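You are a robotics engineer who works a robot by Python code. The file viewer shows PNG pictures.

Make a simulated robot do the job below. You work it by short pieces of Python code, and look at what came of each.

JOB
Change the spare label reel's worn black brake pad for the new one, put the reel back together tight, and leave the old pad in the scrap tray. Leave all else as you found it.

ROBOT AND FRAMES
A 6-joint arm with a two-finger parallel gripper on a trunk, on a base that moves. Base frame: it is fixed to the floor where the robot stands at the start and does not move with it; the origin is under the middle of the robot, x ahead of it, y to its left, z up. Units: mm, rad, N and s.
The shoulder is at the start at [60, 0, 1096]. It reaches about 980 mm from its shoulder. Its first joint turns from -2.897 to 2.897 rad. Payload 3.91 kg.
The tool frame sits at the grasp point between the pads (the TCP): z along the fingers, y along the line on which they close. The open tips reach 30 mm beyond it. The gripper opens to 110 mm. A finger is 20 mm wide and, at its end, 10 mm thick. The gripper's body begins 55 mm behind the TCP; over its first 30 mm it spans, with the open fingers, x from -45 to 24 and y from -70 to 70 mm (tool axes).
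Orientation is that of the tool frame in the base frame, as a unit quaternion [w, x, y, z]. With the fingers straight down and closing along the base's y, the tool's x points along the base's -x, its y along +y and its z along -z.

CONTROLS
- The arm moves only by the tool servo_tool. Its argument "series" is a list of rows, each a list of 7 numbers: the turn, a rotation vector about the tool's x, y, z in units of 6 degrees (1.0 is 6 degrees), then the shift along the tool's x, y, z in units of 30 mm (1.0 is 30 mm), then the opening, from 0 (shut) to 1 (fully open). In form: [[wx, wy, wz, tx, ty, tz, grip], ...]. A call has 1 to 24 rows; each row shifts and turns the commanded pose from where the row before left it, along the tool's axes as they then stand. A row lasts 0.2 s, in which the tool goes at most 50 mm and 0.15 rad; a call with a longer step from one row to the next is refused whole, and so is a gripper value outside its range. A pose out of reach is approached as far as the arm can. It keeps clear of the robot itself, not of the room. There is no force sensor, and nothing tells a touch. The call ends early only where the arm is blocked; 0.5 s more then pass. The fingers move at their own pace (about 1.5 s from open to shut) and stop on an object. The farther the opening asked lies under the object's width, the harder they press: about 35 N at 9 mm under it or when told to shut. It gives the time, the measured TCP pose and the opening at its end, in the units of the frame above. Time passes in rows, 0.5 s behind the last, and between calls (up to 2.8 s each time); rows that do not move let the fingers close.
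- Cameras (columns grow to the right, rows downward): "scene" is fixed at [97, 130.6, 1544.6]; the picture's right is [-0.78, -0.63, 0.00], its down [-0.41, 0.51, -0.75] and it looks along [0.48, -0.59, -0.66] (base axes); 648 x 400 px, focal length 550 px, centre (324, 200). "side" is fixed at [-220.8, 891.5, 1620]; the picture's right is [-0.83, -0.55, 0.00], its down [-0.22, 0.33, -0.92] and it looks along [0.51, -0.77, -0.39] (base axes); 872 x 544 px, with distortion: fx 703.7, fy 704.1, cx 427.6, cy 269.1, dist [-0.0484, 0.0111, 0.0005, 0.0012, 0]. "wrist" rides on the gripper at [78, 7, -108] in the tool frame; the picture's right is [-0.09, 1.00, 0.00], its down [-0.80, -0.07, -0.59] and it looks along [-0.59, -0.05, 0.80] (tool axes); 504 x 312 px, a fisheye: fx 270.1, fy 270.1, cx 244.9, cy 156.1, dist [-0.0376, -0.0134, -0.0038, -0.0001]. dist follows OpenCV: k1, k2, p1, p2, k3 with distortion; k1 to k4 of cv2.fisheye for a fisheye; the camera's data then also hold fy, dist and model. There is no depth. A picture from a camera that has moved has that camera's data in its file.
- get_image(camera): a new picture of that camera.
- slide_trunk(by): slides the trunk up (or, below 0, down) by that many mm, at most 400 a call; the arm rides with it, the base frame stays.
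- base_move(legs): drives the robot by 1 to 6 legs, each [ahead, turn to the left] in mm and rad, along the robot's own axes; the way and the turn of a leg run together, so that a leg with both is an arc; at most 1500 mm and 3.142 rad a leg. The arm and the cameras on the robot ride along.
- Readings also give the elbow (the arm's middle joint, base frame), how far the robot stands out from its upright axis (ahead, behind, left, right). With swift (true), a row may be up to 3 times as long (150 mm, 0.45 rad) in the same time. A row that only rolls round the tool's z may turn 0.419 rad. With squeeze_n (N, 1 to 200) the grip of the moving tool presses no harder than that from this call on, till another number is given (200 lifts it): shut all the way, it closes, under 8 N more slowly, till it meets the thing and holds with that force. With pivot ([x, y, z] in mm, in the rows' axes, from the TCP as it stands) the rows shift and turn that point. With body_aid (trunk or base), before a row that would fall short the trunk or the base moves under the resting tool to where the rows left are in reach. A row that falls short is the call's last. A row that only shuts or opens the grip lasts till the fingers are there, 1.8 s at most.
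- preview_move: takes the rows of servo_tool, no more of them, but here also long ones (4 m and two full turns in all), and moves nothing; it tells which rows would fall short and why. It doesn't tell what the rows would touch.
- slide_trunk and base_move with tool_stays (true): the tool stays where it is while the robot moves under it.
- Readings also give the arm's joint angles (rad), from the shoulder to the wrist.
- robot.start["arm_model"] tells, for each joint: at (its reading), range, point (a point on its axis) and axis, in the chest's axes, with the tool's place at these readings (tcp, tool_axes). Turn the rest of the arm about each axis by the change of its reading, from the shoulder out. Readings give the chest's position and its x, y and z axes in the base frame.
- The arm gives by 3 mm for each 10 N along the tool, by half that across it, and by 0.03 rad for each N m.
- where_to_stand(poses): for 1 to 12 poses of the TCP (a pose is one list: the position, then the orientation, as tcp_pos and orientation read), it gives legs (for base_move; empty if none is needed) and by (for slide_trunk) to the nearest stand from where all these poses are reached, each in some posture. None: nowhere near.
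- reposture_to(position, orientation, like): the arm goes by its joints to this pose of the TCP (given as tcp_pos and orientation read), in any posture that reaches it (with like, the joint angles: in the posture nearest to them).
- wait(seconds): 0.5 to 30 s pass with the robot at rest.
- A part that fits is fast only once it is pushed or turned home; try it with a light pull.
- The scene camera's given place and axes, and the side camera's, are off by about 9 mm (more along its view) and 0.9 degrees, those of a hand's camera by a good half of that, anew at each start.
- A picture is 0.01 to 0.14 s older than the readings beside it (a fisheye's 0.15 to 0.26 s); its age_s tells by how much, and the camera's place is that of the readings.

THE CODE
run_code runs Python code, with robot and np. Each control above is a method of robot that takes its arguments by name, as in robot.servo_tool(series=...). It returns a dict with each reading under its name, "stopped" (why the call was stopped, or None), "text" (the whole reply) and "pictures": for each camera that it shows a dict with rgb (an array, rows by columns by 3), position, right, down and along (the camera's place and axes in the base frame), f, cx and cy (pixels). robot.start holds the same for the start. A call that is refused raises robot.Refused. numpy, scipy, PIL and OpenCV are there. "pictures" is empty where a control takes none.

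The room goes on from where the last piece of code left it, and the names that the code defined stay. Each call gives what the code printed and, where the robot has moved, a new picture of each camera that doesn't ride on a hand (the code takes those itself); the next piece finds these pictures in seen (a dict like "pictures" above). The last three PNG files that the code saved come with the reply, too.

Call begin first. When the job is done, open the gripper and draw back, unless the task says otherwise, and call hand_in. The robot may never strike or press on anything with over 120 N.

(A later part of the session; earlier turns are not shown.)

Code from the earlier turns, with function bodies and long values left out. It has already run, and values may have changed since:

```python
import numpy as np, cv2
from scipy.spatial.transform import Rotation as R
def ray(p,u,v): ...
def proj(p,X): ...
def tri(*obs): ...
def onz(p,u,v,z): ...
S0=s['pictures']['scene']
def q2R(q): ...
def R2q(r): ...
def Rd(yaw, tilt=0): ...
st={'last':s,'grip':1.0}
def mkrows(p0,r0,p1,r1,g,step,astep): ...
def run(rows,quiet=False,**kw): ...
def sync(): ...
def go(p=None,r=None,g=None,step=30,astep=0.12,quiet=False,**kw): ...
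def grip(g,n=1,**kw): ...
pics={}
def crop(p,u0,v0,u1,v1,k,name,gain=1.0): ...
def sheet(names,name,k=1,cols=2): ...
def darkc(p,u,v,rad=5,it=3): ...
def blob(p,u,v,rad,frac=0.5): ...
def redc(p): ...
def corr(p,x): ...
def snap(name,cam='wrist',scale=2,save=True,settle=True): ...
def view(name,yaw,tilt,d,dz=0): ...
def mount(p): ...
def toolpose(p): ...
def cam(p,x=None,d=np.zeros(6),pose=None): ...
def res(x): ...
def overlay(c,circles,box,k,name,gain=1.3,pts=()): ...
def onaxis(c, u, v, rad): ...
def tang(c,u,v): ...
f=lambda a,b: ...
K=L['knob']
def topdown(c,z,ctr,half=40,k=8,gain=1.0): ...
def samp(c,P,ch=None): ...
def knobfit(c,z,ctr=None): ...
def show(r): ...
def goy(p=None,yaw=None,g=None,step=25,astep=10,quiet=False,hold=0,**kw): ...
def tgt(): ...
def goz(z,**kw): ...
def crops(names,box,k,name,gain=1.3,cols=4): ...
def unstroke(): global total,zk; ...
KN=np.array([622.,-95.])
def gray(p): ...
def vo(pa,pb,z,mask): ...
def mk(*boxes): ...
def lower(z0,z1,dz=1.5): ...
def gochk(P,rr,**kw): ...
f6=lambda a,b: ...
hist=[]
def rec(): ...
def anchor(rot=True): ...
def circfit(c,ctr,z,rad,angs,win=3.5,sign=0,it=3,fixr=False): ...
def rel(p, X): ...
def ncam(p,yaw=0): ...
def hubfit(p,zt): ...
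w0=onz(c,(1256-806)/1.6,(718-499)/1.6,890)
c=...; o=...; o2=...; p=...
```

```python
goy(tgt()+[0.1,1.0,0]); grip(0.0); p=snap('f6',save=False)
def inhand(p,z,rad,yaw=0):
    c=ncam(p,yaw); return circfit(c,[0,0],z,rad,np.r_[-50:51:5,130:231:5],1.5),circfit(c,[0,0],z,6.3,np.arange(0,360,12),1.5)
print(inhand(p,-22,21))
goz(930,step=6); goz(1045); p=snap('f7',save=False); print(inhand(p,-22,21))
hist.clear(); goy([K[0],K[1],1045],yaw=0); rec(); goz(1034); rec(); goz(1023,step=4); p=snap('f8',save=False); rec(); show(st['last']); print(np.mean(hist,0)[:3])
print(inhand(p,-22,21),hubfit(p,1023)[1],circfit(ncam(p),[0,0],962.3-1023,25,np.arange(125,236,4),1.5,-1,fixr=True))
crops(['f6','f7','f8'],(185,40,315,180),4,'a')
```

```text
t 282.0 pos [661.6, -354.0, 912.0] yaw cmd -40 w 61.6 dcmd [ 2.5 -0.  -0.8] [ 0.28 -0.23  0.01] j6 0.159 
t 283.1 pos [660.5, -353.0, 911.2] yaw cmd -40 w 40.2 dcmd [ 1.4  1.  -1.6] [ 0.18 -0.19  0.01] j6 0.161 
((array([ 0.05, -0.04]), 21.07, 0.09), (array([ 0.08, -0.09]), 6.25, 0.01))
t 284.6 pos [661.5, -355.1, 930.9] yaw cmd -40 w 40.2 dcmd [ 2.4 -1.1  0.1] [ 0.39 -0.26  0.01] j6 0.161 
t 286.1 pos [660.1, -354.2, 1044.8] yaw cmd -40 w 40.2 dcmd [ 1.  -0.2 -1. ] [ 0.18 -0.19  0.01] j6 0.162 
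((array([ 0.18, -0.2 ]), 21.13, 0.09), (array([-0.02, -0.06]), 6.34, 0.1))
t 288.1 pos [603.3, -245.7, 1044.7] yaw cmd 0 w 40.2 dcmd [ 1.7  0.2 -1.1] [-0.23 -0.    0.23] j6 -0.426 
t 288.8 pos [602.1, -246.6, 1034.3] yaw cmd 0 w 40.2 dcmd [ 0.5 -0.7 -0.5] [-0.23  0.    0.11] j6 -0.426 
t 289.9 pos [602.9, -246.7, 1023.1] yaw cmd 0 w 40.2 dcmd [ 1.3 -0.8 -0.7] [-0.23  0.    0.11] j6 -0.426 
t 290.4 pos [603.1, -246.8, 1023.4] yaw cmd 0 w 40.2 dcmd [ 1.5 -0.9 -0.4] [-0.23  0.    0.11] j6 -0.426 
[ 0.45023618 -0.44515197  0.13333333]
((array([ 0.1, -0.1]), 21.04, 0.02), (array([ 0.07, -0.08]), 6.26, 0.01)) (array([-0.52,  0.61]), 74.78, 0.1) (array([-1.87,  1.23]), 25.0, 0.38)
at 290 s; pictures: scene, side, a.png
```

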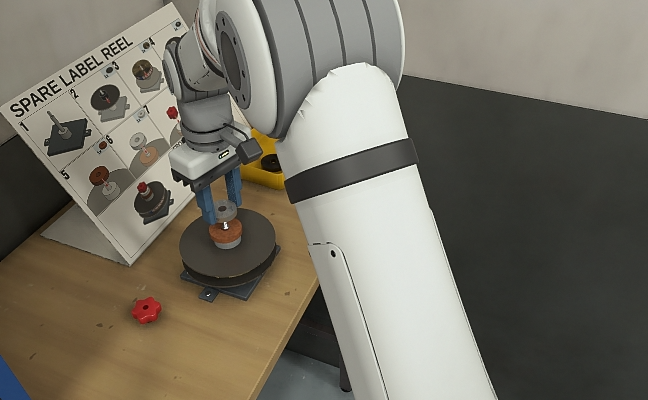

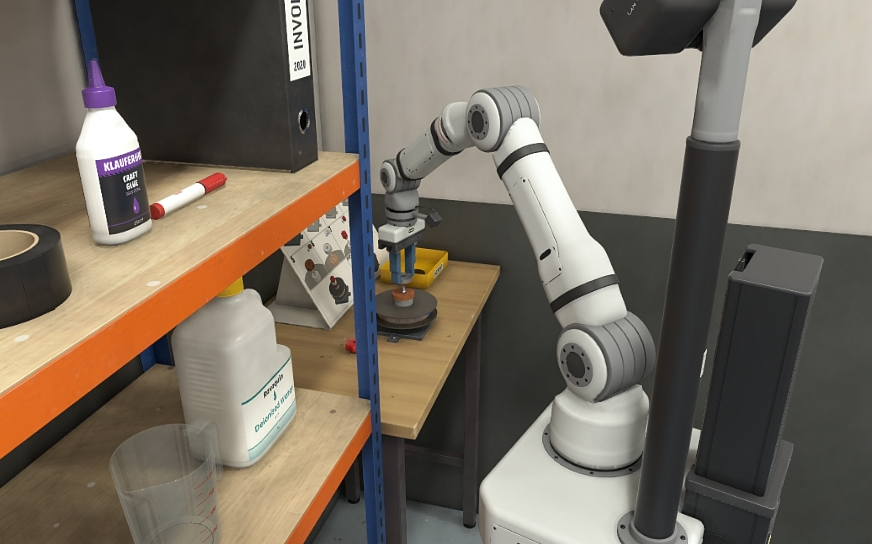

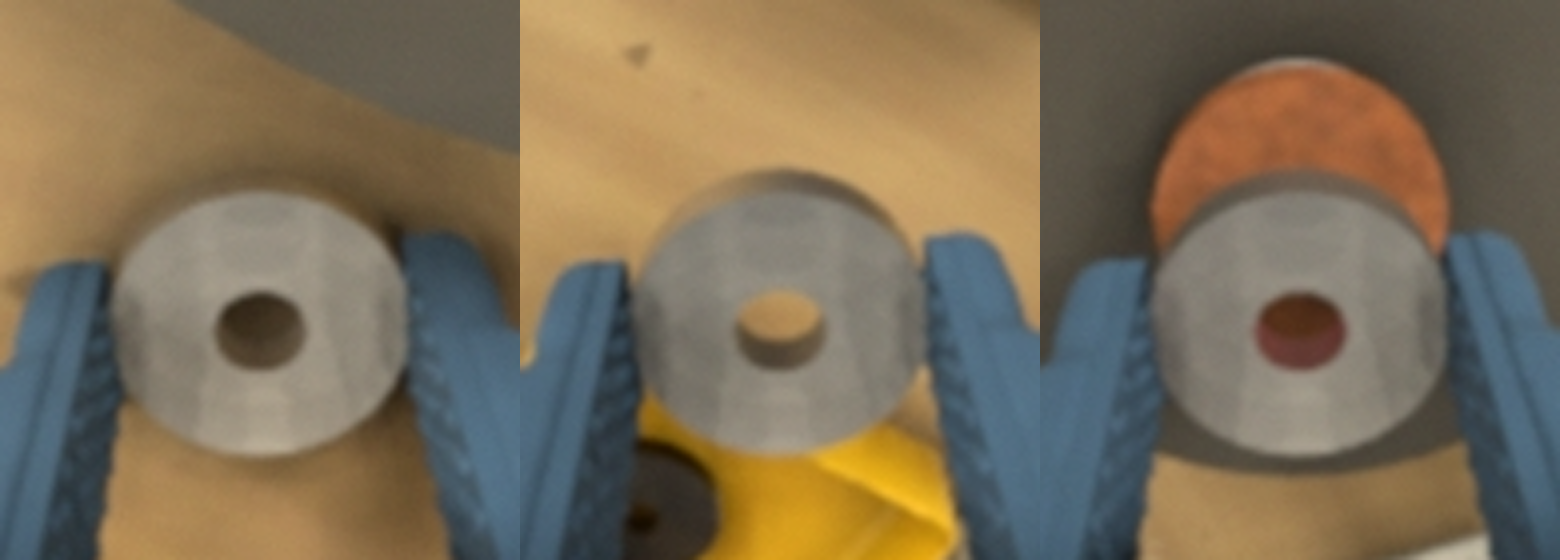

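```python
goy(tgt()+[-0.3,0.6,0]); goz(1013,step=2); 
ok=st['last']['tcp_pos'][2]<1015.3
if ok:
    goz(1002,step=2.5); p=snap('f9',save=False); show(st['last']); o=hubfit(p,1002)[1]; ih=inhand(p,-22,21)[0]; print(o,ih)
    goy(np.r_[tgt()[:2]+np.clip(o[0]-ih[0],-1,1)*0.7,1002])
    for z in (999.5,997,995,993.3,991.5):
        goz(z,quiet=True); r=st['last']; print(z,r['tcp_pos'],r['width'])
        if r['tcp_pos'][2]-z>2.8: break
p=snap('f10',save=False); print(hubfit(p,993.5)[1],inhand(p,-22,21))
crops(['a2','f9','f10'],(185,50,315,180),4,'a')
snap('s',cam='scene',save=False); crop(pics['s'],180,170,280,270,8,'b',1.4)
```

```text
t 290.7 pos [601.8, -245.0, 1023.8] yaw cmd 0 w 40.2 dcmd [0.5 0.3 0. ] [-0.23  0.    0.11] j6 -0.424 
t 292.2 pos [603.7, -244.9, 1013.4] yaw cmd 0 w 40.2 dcmd [ 2.4  0.4 -0.4] [-0.23  0.    0.11] j6 -0.424 
t 293.5 pos [602.6, -245.7, 1002.2] yaw cmd 0 w 40.2 dcmd [ 1.3 -0.4 -0.6] [-0.23  0.    0.11] j6 -0.424 
t 294.0 pos [602.6, -245.6, 1002.4] yaw cmd 0 w 40.2 dcmd [ 1.3 -0.3 -0.4] [-0.23  0.    0.11] j6 -0.424 
(array([-0.23, -0.13]), 75.07, 0.09) (array([ 0.1 , -0.14]), 21.09, 0.09)
t 294.5 pos [602.6, -244.7, 1001.8] yaw cmd 0 w 40.2 dcmd [ 1.5  0.6 -1. ] [-0.23  0.    0.11] j6 -0.422 
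999.5 [601.1, -245.6, 999.2] 40.2
997 [603.1, -245.8, 997.5] 40.2
995 [603.0, -245.1, 994.5] 40.2
993.3 [602.9, -245.1, 994.5] 40.2
991.5 [602.9, -245.1, 994.2] 40.2
(array([-0.13, -0.38]), 74.91, 0.09) ((array([ 0.08, -0.12]), 21.12, 0.09), (array([-0.67,  0.03]), 5.91, 0.39))
at 298 s; pictures: scene, side, a.png, b.png
```

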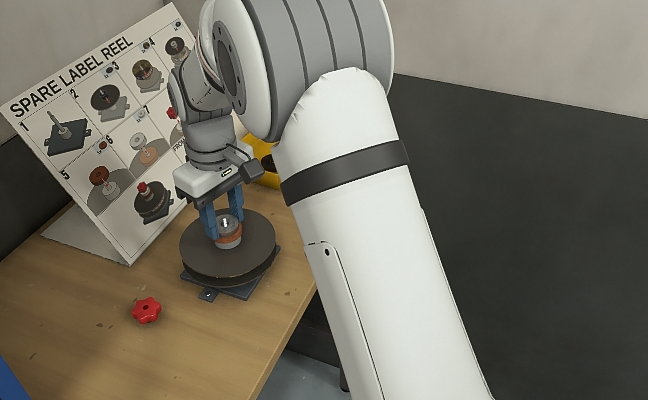

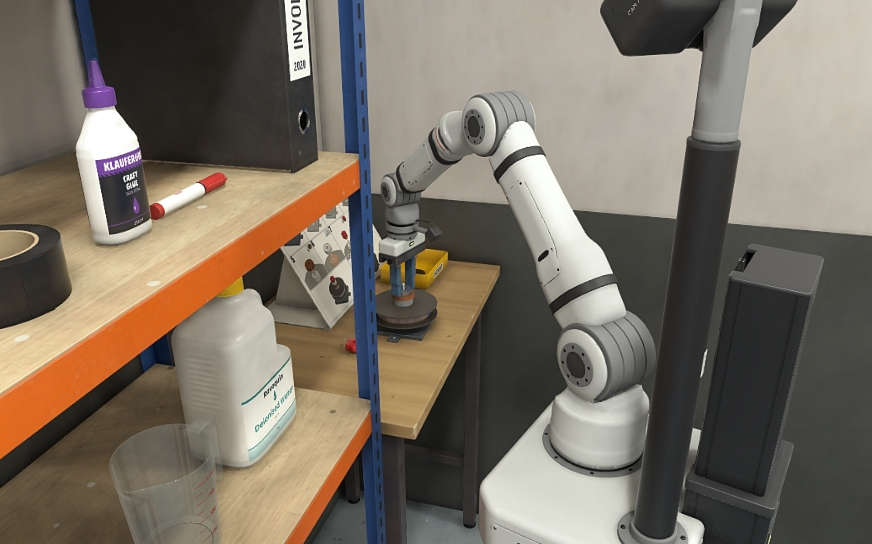

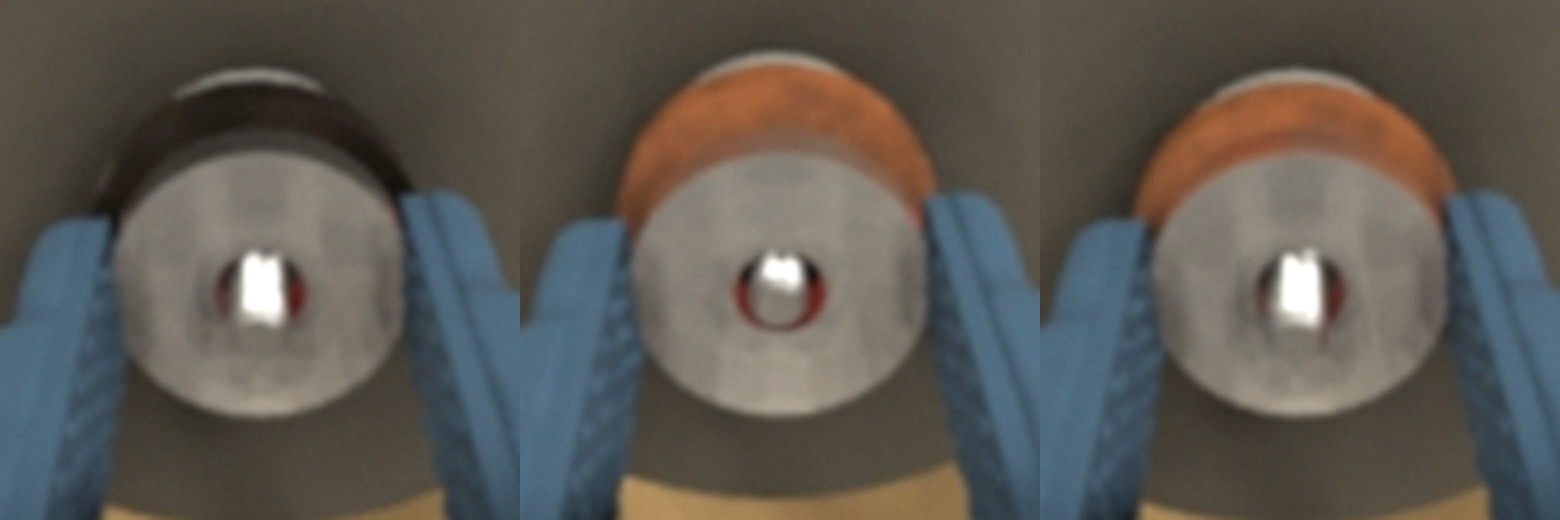

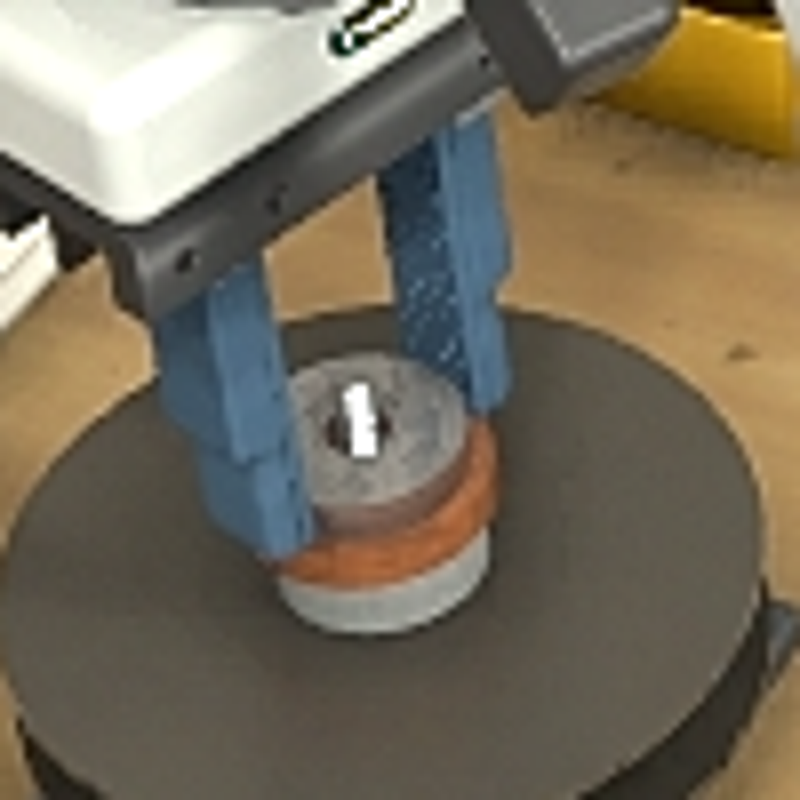

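```python
goz(993.8); grip(60/110); hist.clear()
goz(1010,step=6); rec(); goz(1045); rec(); p=snap('g0',save=False)
goy([*KN,1045]); rec(); goz(1000); rec(); goz(960); rec(); anchor(rot=False)
goy([*KN,955]); p=snap('g1',save=False); show(st['last'])
c=ncam(p); zz=880.7+21.3-955
print(knobfit(c,zz-0.5,np.array([0,0])),circfit(c,[0,0],zz,4,np.arange(0,360,12),2.5,1))
sheet(['g0','g1'],'a',1.6)
```

```text
t 298.3 pos [602.8, -245.1, 994.2] yaw cmd 0 w 40.2 dcmd [ 1.7  0.2 -0.4] [-0.11  0.    0.11] j6 -0.424 
t 299.1 pos [602.6, -244.7, 993.7] yaw cmd 0 w 59.8 dcmd [ 1.5  0.6 -0.9] [-0.23  0.    0.11] j6 -0.424 
t 300.1 pos [602.5, -245.2, 1009.8] yaw cmd 0 w 59.8 dcmd [ 1.4  0.1 -1. ] [-0.23  0.    0.11] j6 -0.424 
t 301.0 pos [602.6, -245.5, 1044.0] yaw cmd 0 w 59.8 dcmd [ 1.5 -0.2 -1.8] [-0.23  0.    0.11] j6 -0.424 
t 303.3 pos [623.6, -94.7, 1047.7] yaw cmd 0 w 59.8 dcmd [2.4 0.3 1.9] [-0.23  0.    0.11] j6 -0.164 
t 304.2 pos [624.3, -96.0, 1000.2] yaw cmd 0 w 59.8 dcmd [ 3.1 -1.  -0.6] [-0.23  0.    0.11] j6 -0.168 
t 305.1 pos [622.4, -95.8, 960.4] yaw cmd 0 w 59.8 dcmd [ 1.2 -0.8 -0.4] [-0.23  0.    0.11] j6 -0.166 
anchor [ 1.14 -0.31  0.42] [-0.23  0.    0.11] sd [0.71 0.51 1.24] 5
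t 305.6 pos [620.7, -94.4, 954.2] yaw cmd 0 w 59.8 dcmd [-0.5  0.6 -1.6] [-0.23  0.    0.11] j6 -0.166 
t 306.1 pos [620.5, -94.3, 954.6] yaw cmd 0 w 59.8 dcmd [-0.7  0.7 -1.2] [-0.23  0.    0.11] j6 -0.166 
{'r': np.float64(18.79), 'dx': np.float64(-0.62), 'dy': np.float64(-0.01), 'amp': np.float64(1.91), 'ang': np.float64(0.1)} (array([ 0.18, -0.13]), 3.99, 0.01)
at 306 s; pictures: scene, side, a.png
```

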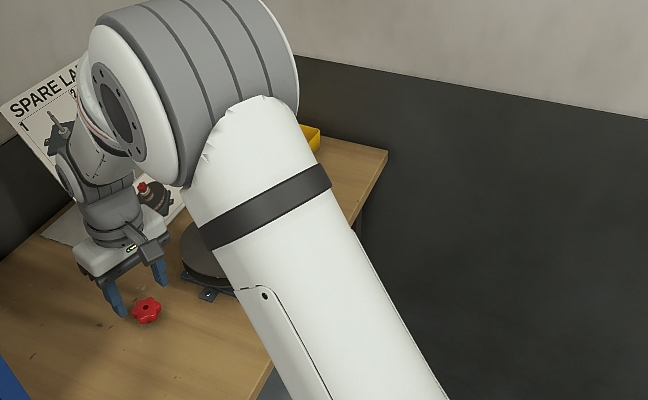

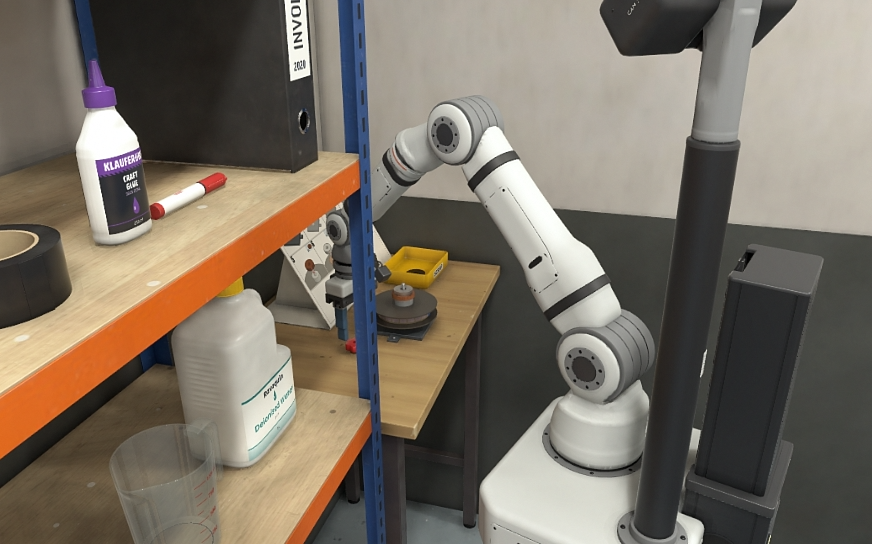

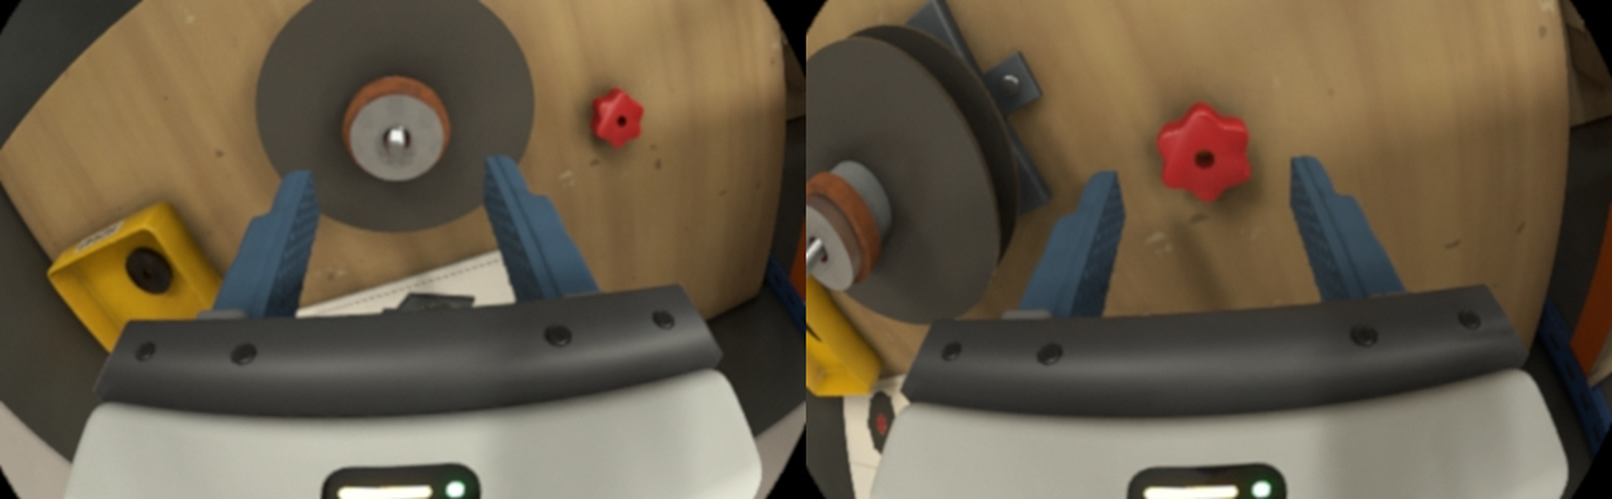

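```python
goz(925,step=10); goz(915,step=4); p=snap('g2',save=False); show(st['last'])
def kin(p,z=-13.0):
    c=ncam(p); o=circfit(c,[0,0],z,4,np.arange(0,360,12),2.5,1); kf=knobfit(c,z-0.5,o[0]); return o,{k:float(v) for k,v in kf.items()}
o,kf=kin(p); print(o,kf)
if o[2]<0.3 and np.linalg.norm(o[0])<3:
    goy(tgt()+np.r_[o[0],0]); grip(0.0); p=snap('g3',save=False); print(kin(p))
    goz(935,step=6); goz(1050); p=snap('g4',save=False); print(kin(p))
    crops(['h2','g3','g4'],(185,50,315,180),4,'a')
```

```text
t 307.1 pos [620.8, -94.3, 923.7] yaw cmd 0 w 59.8 dcmd [-0.4  0.7 -2.1] [-0.23  0.    0.11] j6 -0.164 
t 307.9 pos [621.1, -94.9, 915.4] yaw cmd 0 w 59.8 dcmd [-0.1  0.1 -0.4] [-0.11  0.11  0.11] j6 -0.164 
t 308.4 pos [621.1, -94.9, 915.6] yaw cmd 0 w 59.8 dcmd [-0.1  0.1 -0.2] [-0.23  0.    0.11] j6 -0.164 
(array([-0.08, -0.57]), 4.14, 0.09) {'r': 18.73, 'dx': -0.79, 'dy': -0.03, 'amp': 1.9, 'ang': 0.5}
t 308.9 pos [623.2, -95.7, 915.3] yaw cmd 0 w 59.8 dcmd [ 2.1 -0.1 -0.5] [-0.23  0.    0.11] j6 -0.166 
t 310.0 pos [622.6, -93.9, 913.4] yaw cmd 0 w 40.5 dcmd [ 1.5  1.7 -2.4] [-0.23  0.    0.11] j6 -0.162 
((array([-0.93, -0.17]), 4.15, 0.01), {'r': 18.82, 'dx': -0.94, 'dy': 0.09, 'amp': 1.89, 'ang': 0.6})
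t 311.7 pos [622.3, -94.3, 935.2] yaw cmd 0 w 40.5 dcmd [ 1.2  1.3 -0.6] [-0.23  0.    0.11] j6 -0.164 
t 313.2 pos [622.6, -94.3, 1049.1] yaw cmd 0 w 40.5 dcmd [ 1.5  1.3 -1.7] [-0.23  0.    0.11] j6 -0.166 
((array([-0.92, -0.18]), 4.17, 0.02), {'r': 18.75, 'dx': -0.97, 'dy': 0.17, 'amp': 1.76, 'ang': 0.8})
at 314 s; pictures: scene, side, a.png
```

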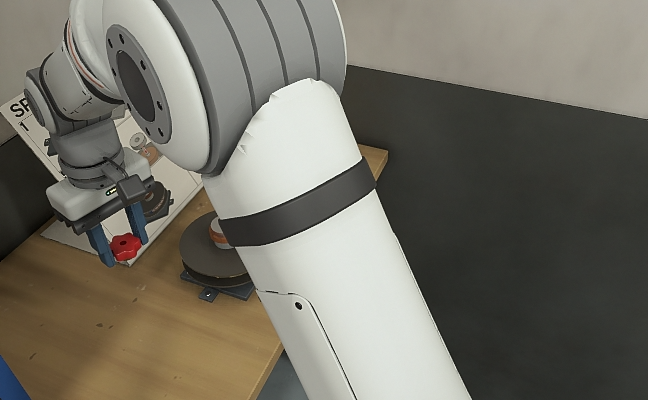

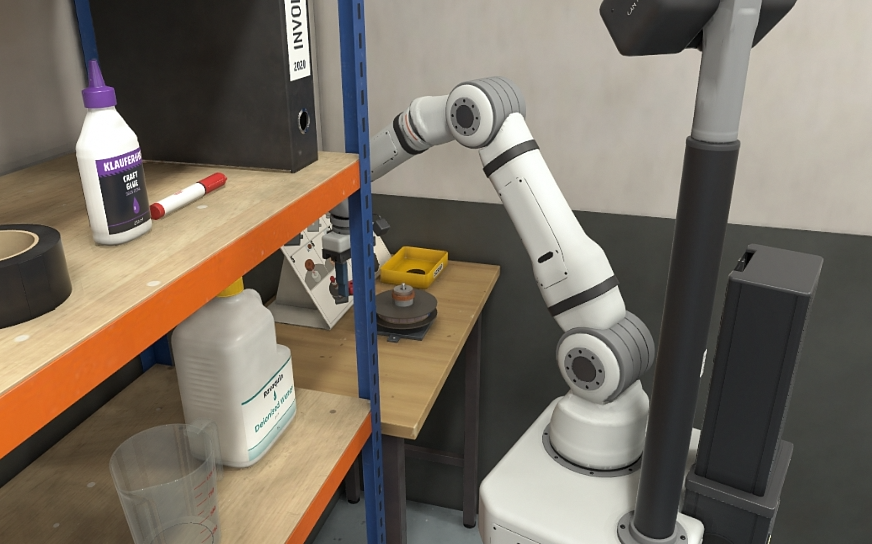

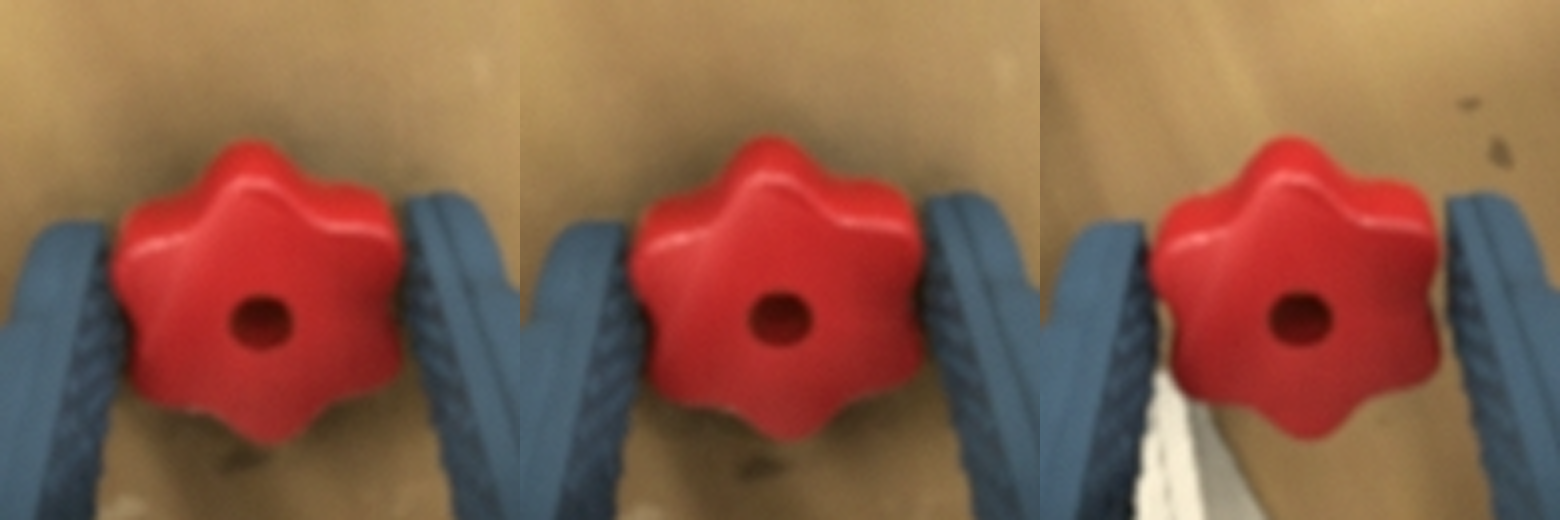

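```python
def discfit(p,zt,yaw):
    # returns the disc centre relative to the TCP (base axes) and the TCP height, from a 75.05 mm radius
    Rt=p['tp'][1] if 'tp' in p else toolpose(p)[1]
    c=cam(p,pose=(np.zeros(3),Rd(yaw))); z=zt
    for _ in range(3):
        o=circfit(c,[0,0],937.2-z,75,np.r_[45:130:3,230:316:3],5)
        z=z+(75.05/o[1]-1)*(c['position'][2]+z-937.2)
    return o[0],round(z,1),o[2]
for n,y,turn in [('k2',-187.3,0),('v1',-37,150),('v2',23,210),('v4',112.7,300),('pull2',112.7,600),('pull3',112.7,900),('pull4',112.7,1200),('pull5',112.7,1500)]:
    d,z,e=discfit(pics[n],1009,y); dl=R.from_euler('z',-y,degrees=True).apply([*d,0])[:2]
    o,_=kin(pics[n],993.1+turn/360*1.25-z); print(n,'disc',dl.round(2),z,e,'knob',o)
off=np.array([-0.9,-0.17,0])
def Rz(y): return R.from_euler('z',y,degrees=True)
Y0=125.
hist.clear(); goy([K[0],K[1],1050]); rec(); goy(np.r_[K[:2],1050]-Rz(Y0).apply(off),yaw=Y0); rec(); goz(1036); rec(); goz(1024,step=4); rec(); print(np.mean(hist,0)[:3])
p=snap('g5',save=False); show(st['last']); d,z,e=discfit(p,1024,Y0); print(d,z,e,'err',d-Rz(Y0).apply(off)[:2],kin(p)[0])
crops(['pull6','g5'],(185,40,315,180),5,'a')
```

```text
k2 disc [-0.2  -0.16] 1008.4 0.1 knob (array([-0.26, -0.11]), 3.99, 0.02)
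v1 disc [-0.29 -0.08] 1009.1 0.1 knob (array([-0.14, -0.16]), 4.16, 0.01)
v2 disc [-0.29 -0.14] 1009.2 0.09 knob (array([-0.19, -0.14]), 4.1, 0.03)
v4 disc [-0.36 -0.14] 1009.5 0.1 knob (array([-0.26, -0.05]), 4.01, 0.01)
pull2 disc [-0.79  0.13] 1011.7 0.11 knob (array([-0.68, -0.09]), 4.02, 0.09)
pull3 disc [-1.12 -0.18] 1010.8 0.09 knob (array([-0.95, -0.07]), 4.04, 0.01)
pull4 disc [-0.16  0.03] 1011.4 0.09 knob (array([-0.15, -0.07]), 3.98, 0.01)
pull5 disc [-0.18 -0.32] 1015.0 0.1 knob (array([ 1.77, -0.13]), 4.09, 0.01)
t 315.5 pos [601.6, -245.2, 1049.1] yaw cmd 0 w 40.5 dcmd [ 0.   0.7 -1.7] [-0.11  0.11  0.11] j6 -0.426 
t 318.5 pos [602.0, -243.8, 1049.8] yaw cmd 125.0 w 40.5 dcmd [ 1.1  1.5 -1. ] [-0.06 -0.36 -0.03] j6 -2.606 
t 319.1 pos [601.9, -244.7, 1035.2] yaw cmd 125.0 w 40.5 dcmd [ 1.   0.6 -1.6] [-0.06 -0.36 -0.13] j6 -2.604 
t 320.1 pos [599.9, -244.6, 1023.9] yaw cmd 125.0 w 40.5 dcmd [-1.   0.7 -0.9] [-0.06 -0.36 -0.13] j6 -2.604 
[-0.54149117  0.86671806 -0.5       ]
t 320.6 pos [600.2, -244.5, 1023.4] yaw cmd 125.0 w 40.5 dcmd [-0.7  0.8 -1.4] [-0.06 -0.36 -0.13] j6 -2.604 
[ 1.15 -1.07] 1023.2 0.09 err [ 0.49452536 -0.43027115] (array([-0.97, -0.1 ]), 3.99, 0.0)
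at 321 s; pictures: scene, side, a.png
```

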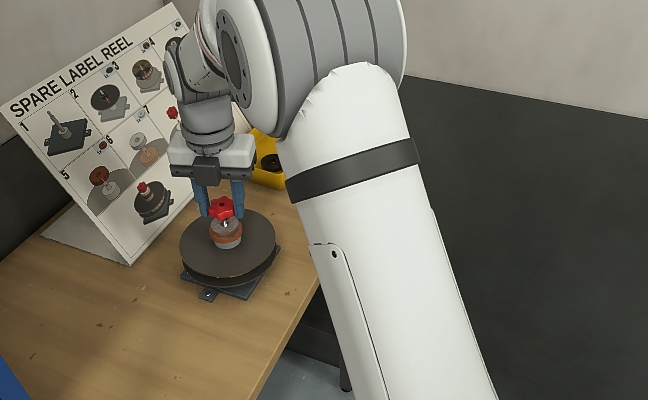

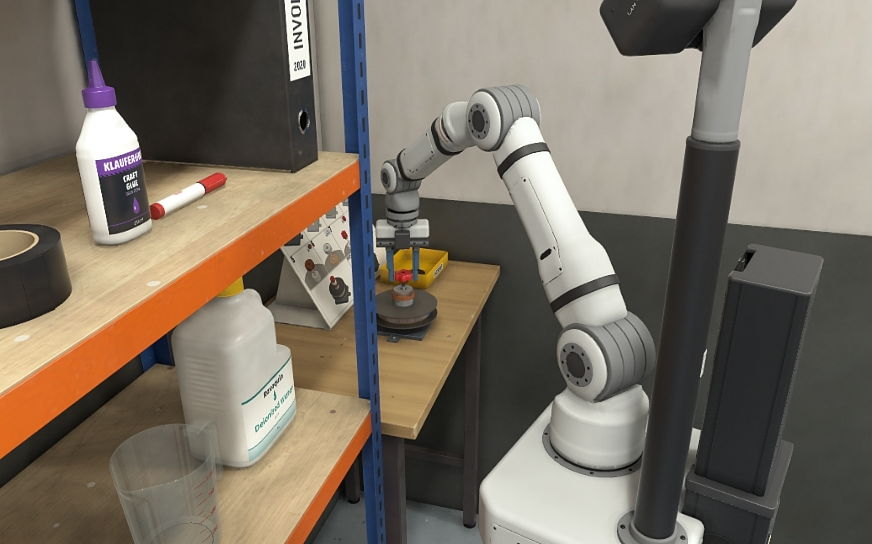

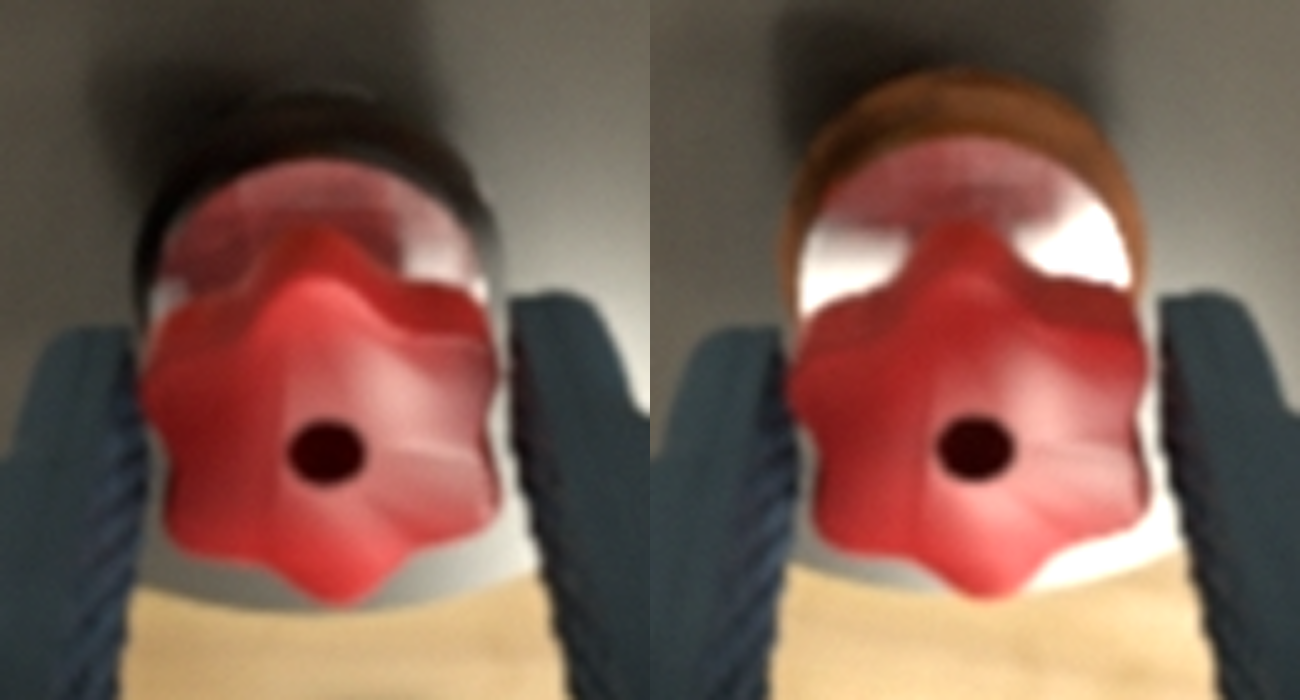

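```python
goy(tgt()+[0.45,-0.4,0],quiet=True)
for z in (1022,1020,1018,1016,1014,1012,1010,1008.5):
    goz(z,quiet=True); p=snap('g6',save=False); d,zz,e=discfit(p,z,Y0); err=d-Rz(Y0).apply(off)[:2]
    print(z,st['last']['tcp_pos'],'vis z',zz,'err',err.round(2),kin(p)[0])
    if zz-z>1.3: break
    if np.linalg.norm(err)>0.4 and z>1019: goy(tgt()+np.r_[err*0.6,0],quiet=True)
crops(['pull5','g6'],(185,40,315,180),5,'a')
snap('s',cam='scene',save=False); crop(pics['s'],180,170,280,270,8,'b',1.4)
```

```text
1022 [601.1, -243.6, 1021.2] vis z 1021.9 err [-0.02 -0.36] (array([-0.98, -0.11]), 3.99, 0.0)
1020 [601.9, -243.9, 1019.6] vis z 1019.7 err [-0.36 -0.05] (array([-0.99, -0.11]), 3.99, 0.01)
1018 [601.8, -245.4, 1017.3] vis z 1017.7 err [-0.2  0.4] (array([-0.97, -0.09]), 3.99, 0.01)
1016 [602.0, -244.7, 1015.4] vis z 1015.8 err [-0.31  0.42] (array([-0.98, -0.1 ]), 3.99, 0.0)
1014 [602.2, -245.3, 1014.2] vis z 1013.8 err [-0.31  0.22] (array([-0.98, -0.11]), 3.99, 0.0)
1012 [601.8, -244.6, 1012.0] vis z 1011.9 err [-0.12 -0.42] (array([-0.98, -0.11]), 3.99, 0.0)
1010 [601.6, -244.5, 1011.0] vis z 1010.7 err [-0.36 -0.27] (array([-1.19, -0.08]), 4.02, 0.01)
1008.5 [601.5, -244.6, 1011.0] vis z 1010.6 err [-0.41 -0.23] (array([-1.19, -0.1 ]), 4.01, 0.0)
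at 330 s; pictures: scene, side, a.png, b.png
```

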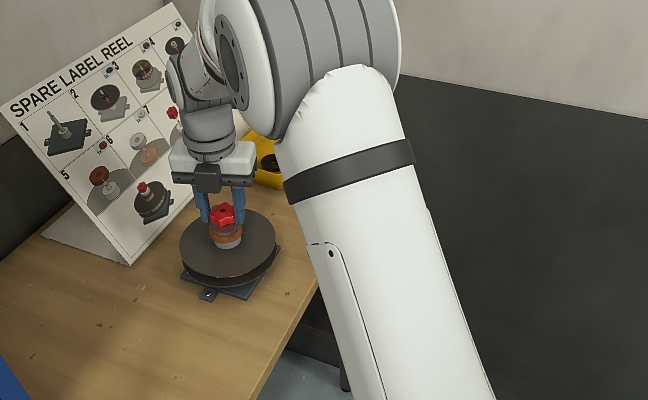

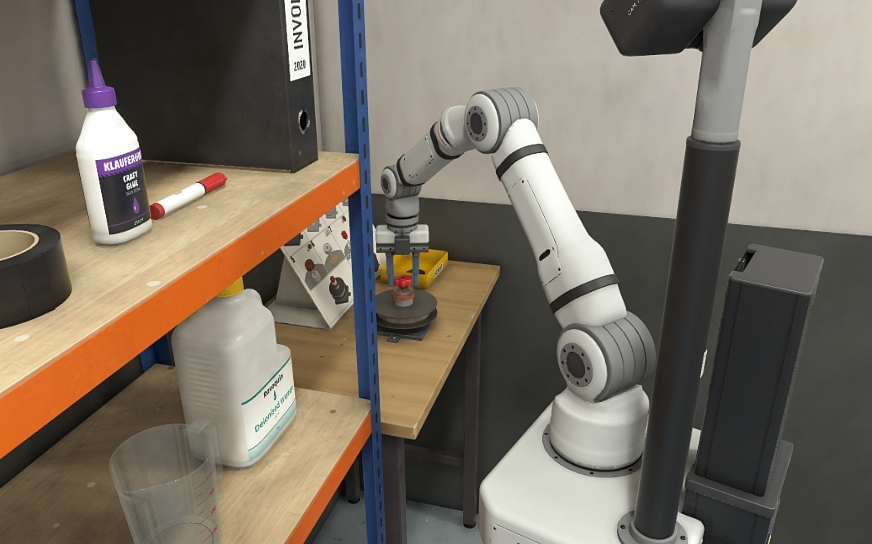

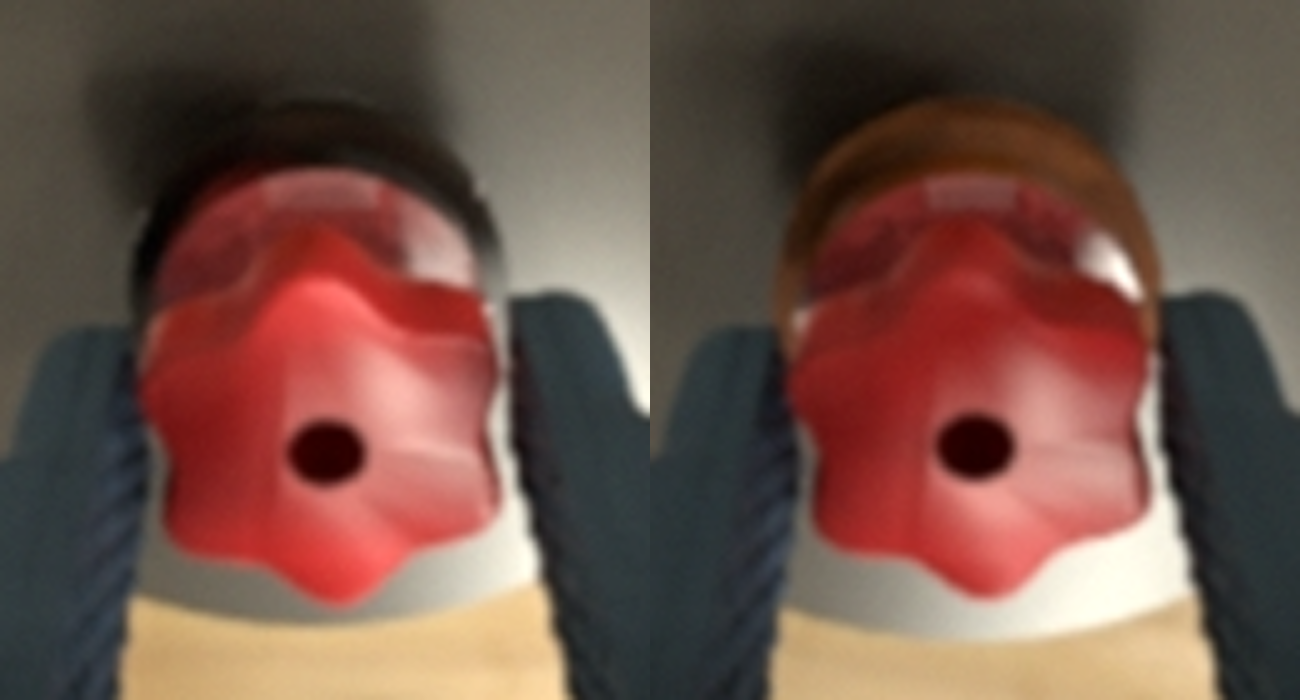

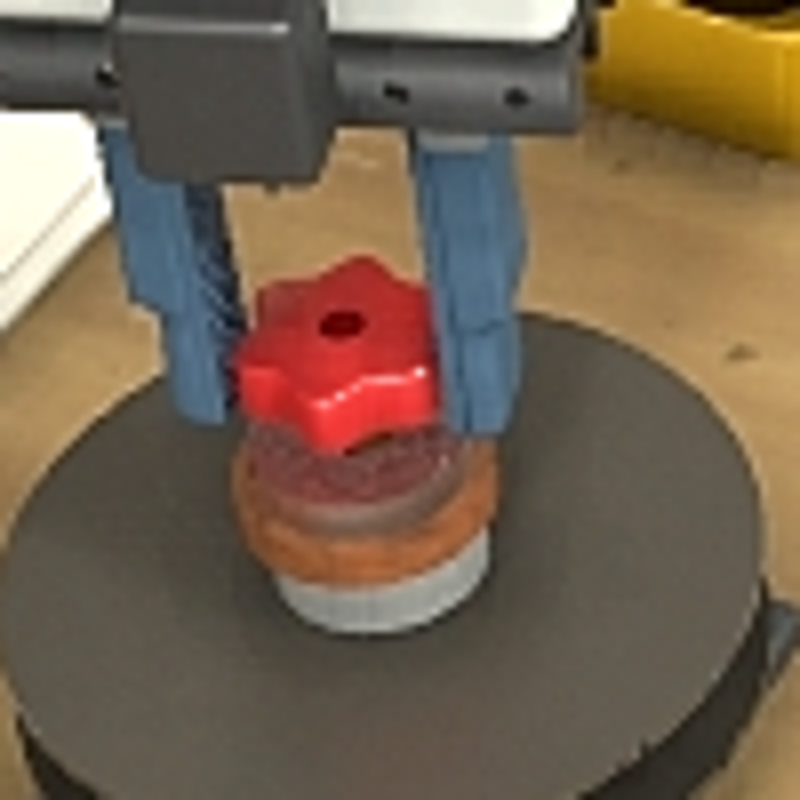

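```python
off=np.array([-1.1,-0.1,0])
Kc=tgt()+Rz(Y0).apply(off)+[-0.2,-0.1,0]; Kc[2]=0; print(Kc)
tin=0
def vis(name='tmp'):
    p=snap(name,save=False); y=st['yaw']; d,zz,e=discfit(p,tgt()[2],y); dl=Rz(-y).apply([*d,0])[:2]
    # knob top height: the plane in which its hole lies on the spindle's axis
    a=kin(p,-12)[0][0]; b=kin(p,-15)[0][0]; zr=-12+(dl[0]-a[0])/(b[0]-a[0])*-3
    kf=knobfit(ncam(p),zr-0.5,dl)
    lag=np.degrees((q2R(st['last']['orientation'])*st['cR'].inv()).as_rotvec())[2]
    print('turned',tin,'yaw',round(y,1),'cmd z',tgt()[2].round(1),'read',st['last']['tcp_pos'],'vis z',zz,'axis',dl.round(2),'knob top',round(zz+zr,2),'lobe',kf['ang'],'lag',round(lag,2),'w',st['last']['width'])
    return zz,zz+zr,float(kf['ang']),dl
vis()
for i in range(10):
    y=Y0-30*(i+1); tin+=30
    goy(Kc-Rz(y).apply(off)+[0,0,1008.7-tin/360*1.25],yaw=y,astep=6,quiet=True)
    if i%2: vis()
z_=tgt()[2]
goz(z_+4.5,step=2,quiet=True); vis('i1')
goz(z_+2,quiet=True); vis()
```

```text
[ 602.69047179 -246.62549545    0.        ]
turned 0 yaw 125.0 cmd z 1008.5 read [601.5, -244.6, 1011.0] vis z 1010.7 axis [-0.84  0.31] knob top 997.14 lobe 0.2 lag -0.03 w 40.5
turned 60 yaw 65.0 cmd z 1008.5 read [603.1, -244.5, 1009.9] vis z 1010.3 axis [-1.29  0.29] knob top 997.56 lobe -0.3 lag 0.09 w 40.5
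turned 120 yaw 5.0 cmd z 1008.3 read [604.2, -245.2, 1010.4] vis z 1010.2 axis [-1.44  0.31] knob top 997.85 lobe -0.3 lag 0.16 w 40.5
turned 180 yaw -55.0 cmd z 1008.1 read [603.2, -246.2, 1010.4] vis z 1010.1 axis [-1.6   0.07] knob top 998.07 lobe 0.1 lag -0.03 w 40.5
turned 240 yaw -115.0 cmd z 1007.9 read [602.3, -246.7, 1009.7] vis z 1009.7 axis [-1.42 -0.12] knob top 997.32 lobe 1.0 lag 0.09 w 40.5
turned 300 yaw -175.0 cmd z 1007.7 read [601.2, -245.3, 1009.4] vis z 1009.4 axis [-1.19 -0.2 ] knob top 996.61 lobe 1.1 lag 0.16 w 40.5
turned 300 yaw -175.0 cmd z 1012.2 read [601.2, -245.3, 1009.4] vis z 1009.4 axis [-1.23 -0.17] knob top 996.69 lobe 1.0 lag 0.27 w 40.5
turned 300 yaw -175.0 cmd z 1009.7 read [601.2, -245.3, 1009.4] vis z 1009.3 axis [-1.2  -0.19] knob top 996.51 lobe 1.2 lag 0.16 w 40.5
at 348 s; pictures: scene, side
```

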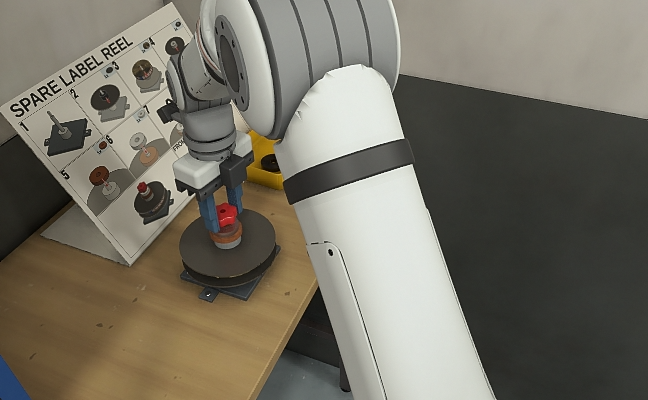

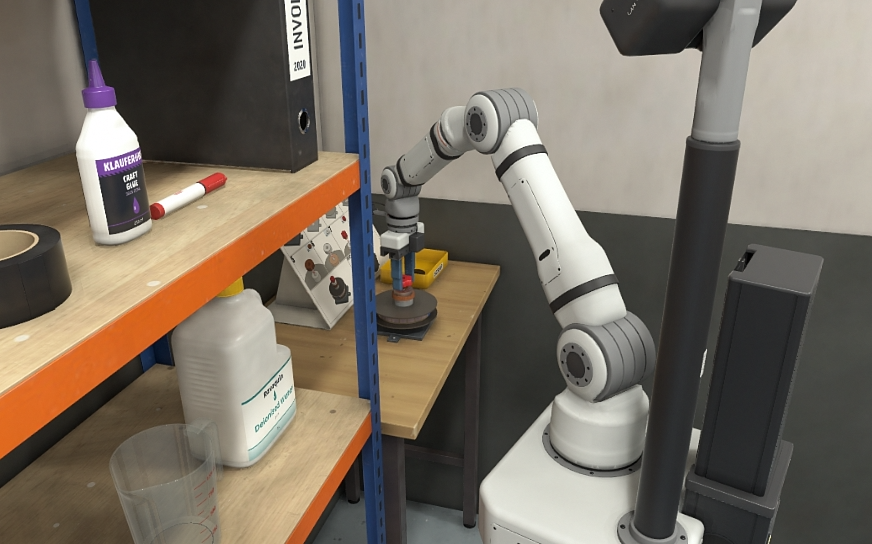

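```python
off=np.zeros(3)
def regrip(y=125.):
    global Kc,zg
    grip(54/110,quiet=True)
    goy(Kc+[0,0,1008.7],yaw=y,astep=20,quiet=True)
    p=snap('tmp',save=False); d,zz,e=discfit(p,1008.7,y)
    if np.linalg.norm(d)>0.5 or abs(zz-1008.7)>0.6:
        print('re-anchor',d,zz); st['cp']=st['cp']+np.r_[-0.7*d,0.8*(zz-1008.7)]; goy(Kc+[0,0,1008.7],quiet=True)
    grip(0.0,quiet=True); zg=1008.7
    return vis()
stop=False
for k in range(3):
    _,_,a0,_=regrip()
    for i in range(5):
        y=125-60*(i+1); tin+=60
        goy(Kc+[0,0,zg-0.3-(i+1)*60/360*1.25],yaw=y,astep=7.5,quiet=True)
        _,_,a,_=vis()
        if abs(a-a0)>4 or st['last']['stopped']: stop=True;break
    if stop: break
snap('i2',save=False);crops(['i1','i2'],(185,40,315,180),5,'a')
```

```text
re-anchor [-0.37 -0.33] 1008.0
turned 300 yaw 125.0 cmd z 1008.7 read [602.7, -246.3, 1008.3] vis z 1009.2 axis [0.27 0.24] knob top 997.13 lobe 0.6 lag -0.03 w 40.9
turned 360 yaw 65 cmd z 1008.2 read [603.1, -246.5, 1007.8] vis z 1008.8 axis [0.25 0.2 ] knob top 996.84 lobe 0.3 lag -0.0 w 40.9
turned 420 yaw 5 cmd z 1008.0 read [602.9, -246.1, 1007.5] vis z 1008.6 axis [0.27 0.23] knob top 996.73 lobe -0.0 lag 0.16 w 40.9
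turned 480 yaw -55 cmd z 1007.8 read [602.4, -244.3, 1008.9] vis z 1008.4 axis [0.07 0.08] knob top 996.93 lobe 0.5 lag 0.23 w 40.9
turned 540 yaw -115 cmd z 1007.6 read [602.8, -244.3, 1008.7] vis z 1008.2 axis [ 0.39 -0.04] knob top 996.16 lobe 1.0 lag -0.0 w 40.9
turned 600 yaw -175 cmd z 1007.4 read [602.8, -244.7, 1008.3] vis z 1007.9 axis [ 0.43 -0.11] knob top 995.65 lobe 1.3 lag 0.16 w 40.9
re-anchor [-0.58 -0.13] 1010.7
turned 600 yaw 125.0 cmd z 1008.7 read [602.6, -244.9, 1008.4] vis z 1008.5 axis [-0.37  0.11] knob top 995.82 lobe 0.8 lag 0.08 w 40.6
turned 660 yaw 65 cmd z 1008.2 read [602.9, -244.8, 1008.1] vis z 1008.4 axis [-0.36  0.14] knob top 995.79 lobe 0.5 lag 0.25 w 40.6
turned 720 yaw 5 cmd z 1008.0 read [603.6, -245.0, 1007.6] vis z 1008.1 axis [-0.38  0.17] knob top 995.56 lobe 0.2 lag 0.39 w 40.6
turned 780 yaw -55 cmd z 1007.8 read [603.4, -245.2, 1007.4] vis z 1007.9 axis [-0.6  0.1] knob top 995.75 lobe 0.3 lag -0.03 w 40.6
turned 840 yaw -115 cmd z 1007.6 read [603.1, -245.3, 1007.2] vis z 1007.7 axis [-0.44  0.05] knob top 995.18 lobe 0.1 lag -0.07 w 40.6
turned 900 yaw -175 cmd z 1007.4 read [602.0, -245.7, 1007.1] vis z 1007.3 axis [-0.36 -0.07] knob top 994.68 lobe 1.0 lag 0.16 w 40.6
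re-anchor [ 0.95 -0.19] 1009.2
turned 900 yaw 125.0 cmd z 1008.7 read [603.3, -245.7, 1008.6] vis z 1008.5 axis [0.59 0.1 ] knob top 994.67 lobe 1.0 lag 0.23 w 41.1
turned 960 yaw 65 cmd z 1008.2 read [602.8, -245.7, 1008.4] vis z 1008.1 axis [0.56 0.08] knob top 994.33 lobe 0.7 lag 0.09 w 41.1
turned 1020 yaw 5 cmd z 1008.0 read [602.2, -246.9, 1007.8] vis z 1007.9 axis [0.49 0.1 ] knob top 994.38 lobe 0.5 lag 0.27 w 41.1
turned 1080 yaw -55 cmd z 1007.8 read [602.5, -246.4, 1007.6] vis z 1007.8 axis [0.41 0.14] knob top 994.35 lobe 0.4 lag 0.08 w 41.1
turned 1140 yaw -115 cmd z 1007.6 read [603.3, -246.1, 1007.1] vis z 1007.5 axis [0.58 0.14] knob top 993.73 lobe -0.2 lag -0.16 w 41.1
turned 1200 yaw -175 cmd z 1007.4 read [603.5, -246.5, 1006.9] vis z 1007.2 axis [0.56 0.01] knob top 993.43 lobe 0.9 lag 0.27 w 41.1
at 406 s; pictures: scene, side, a.png
```

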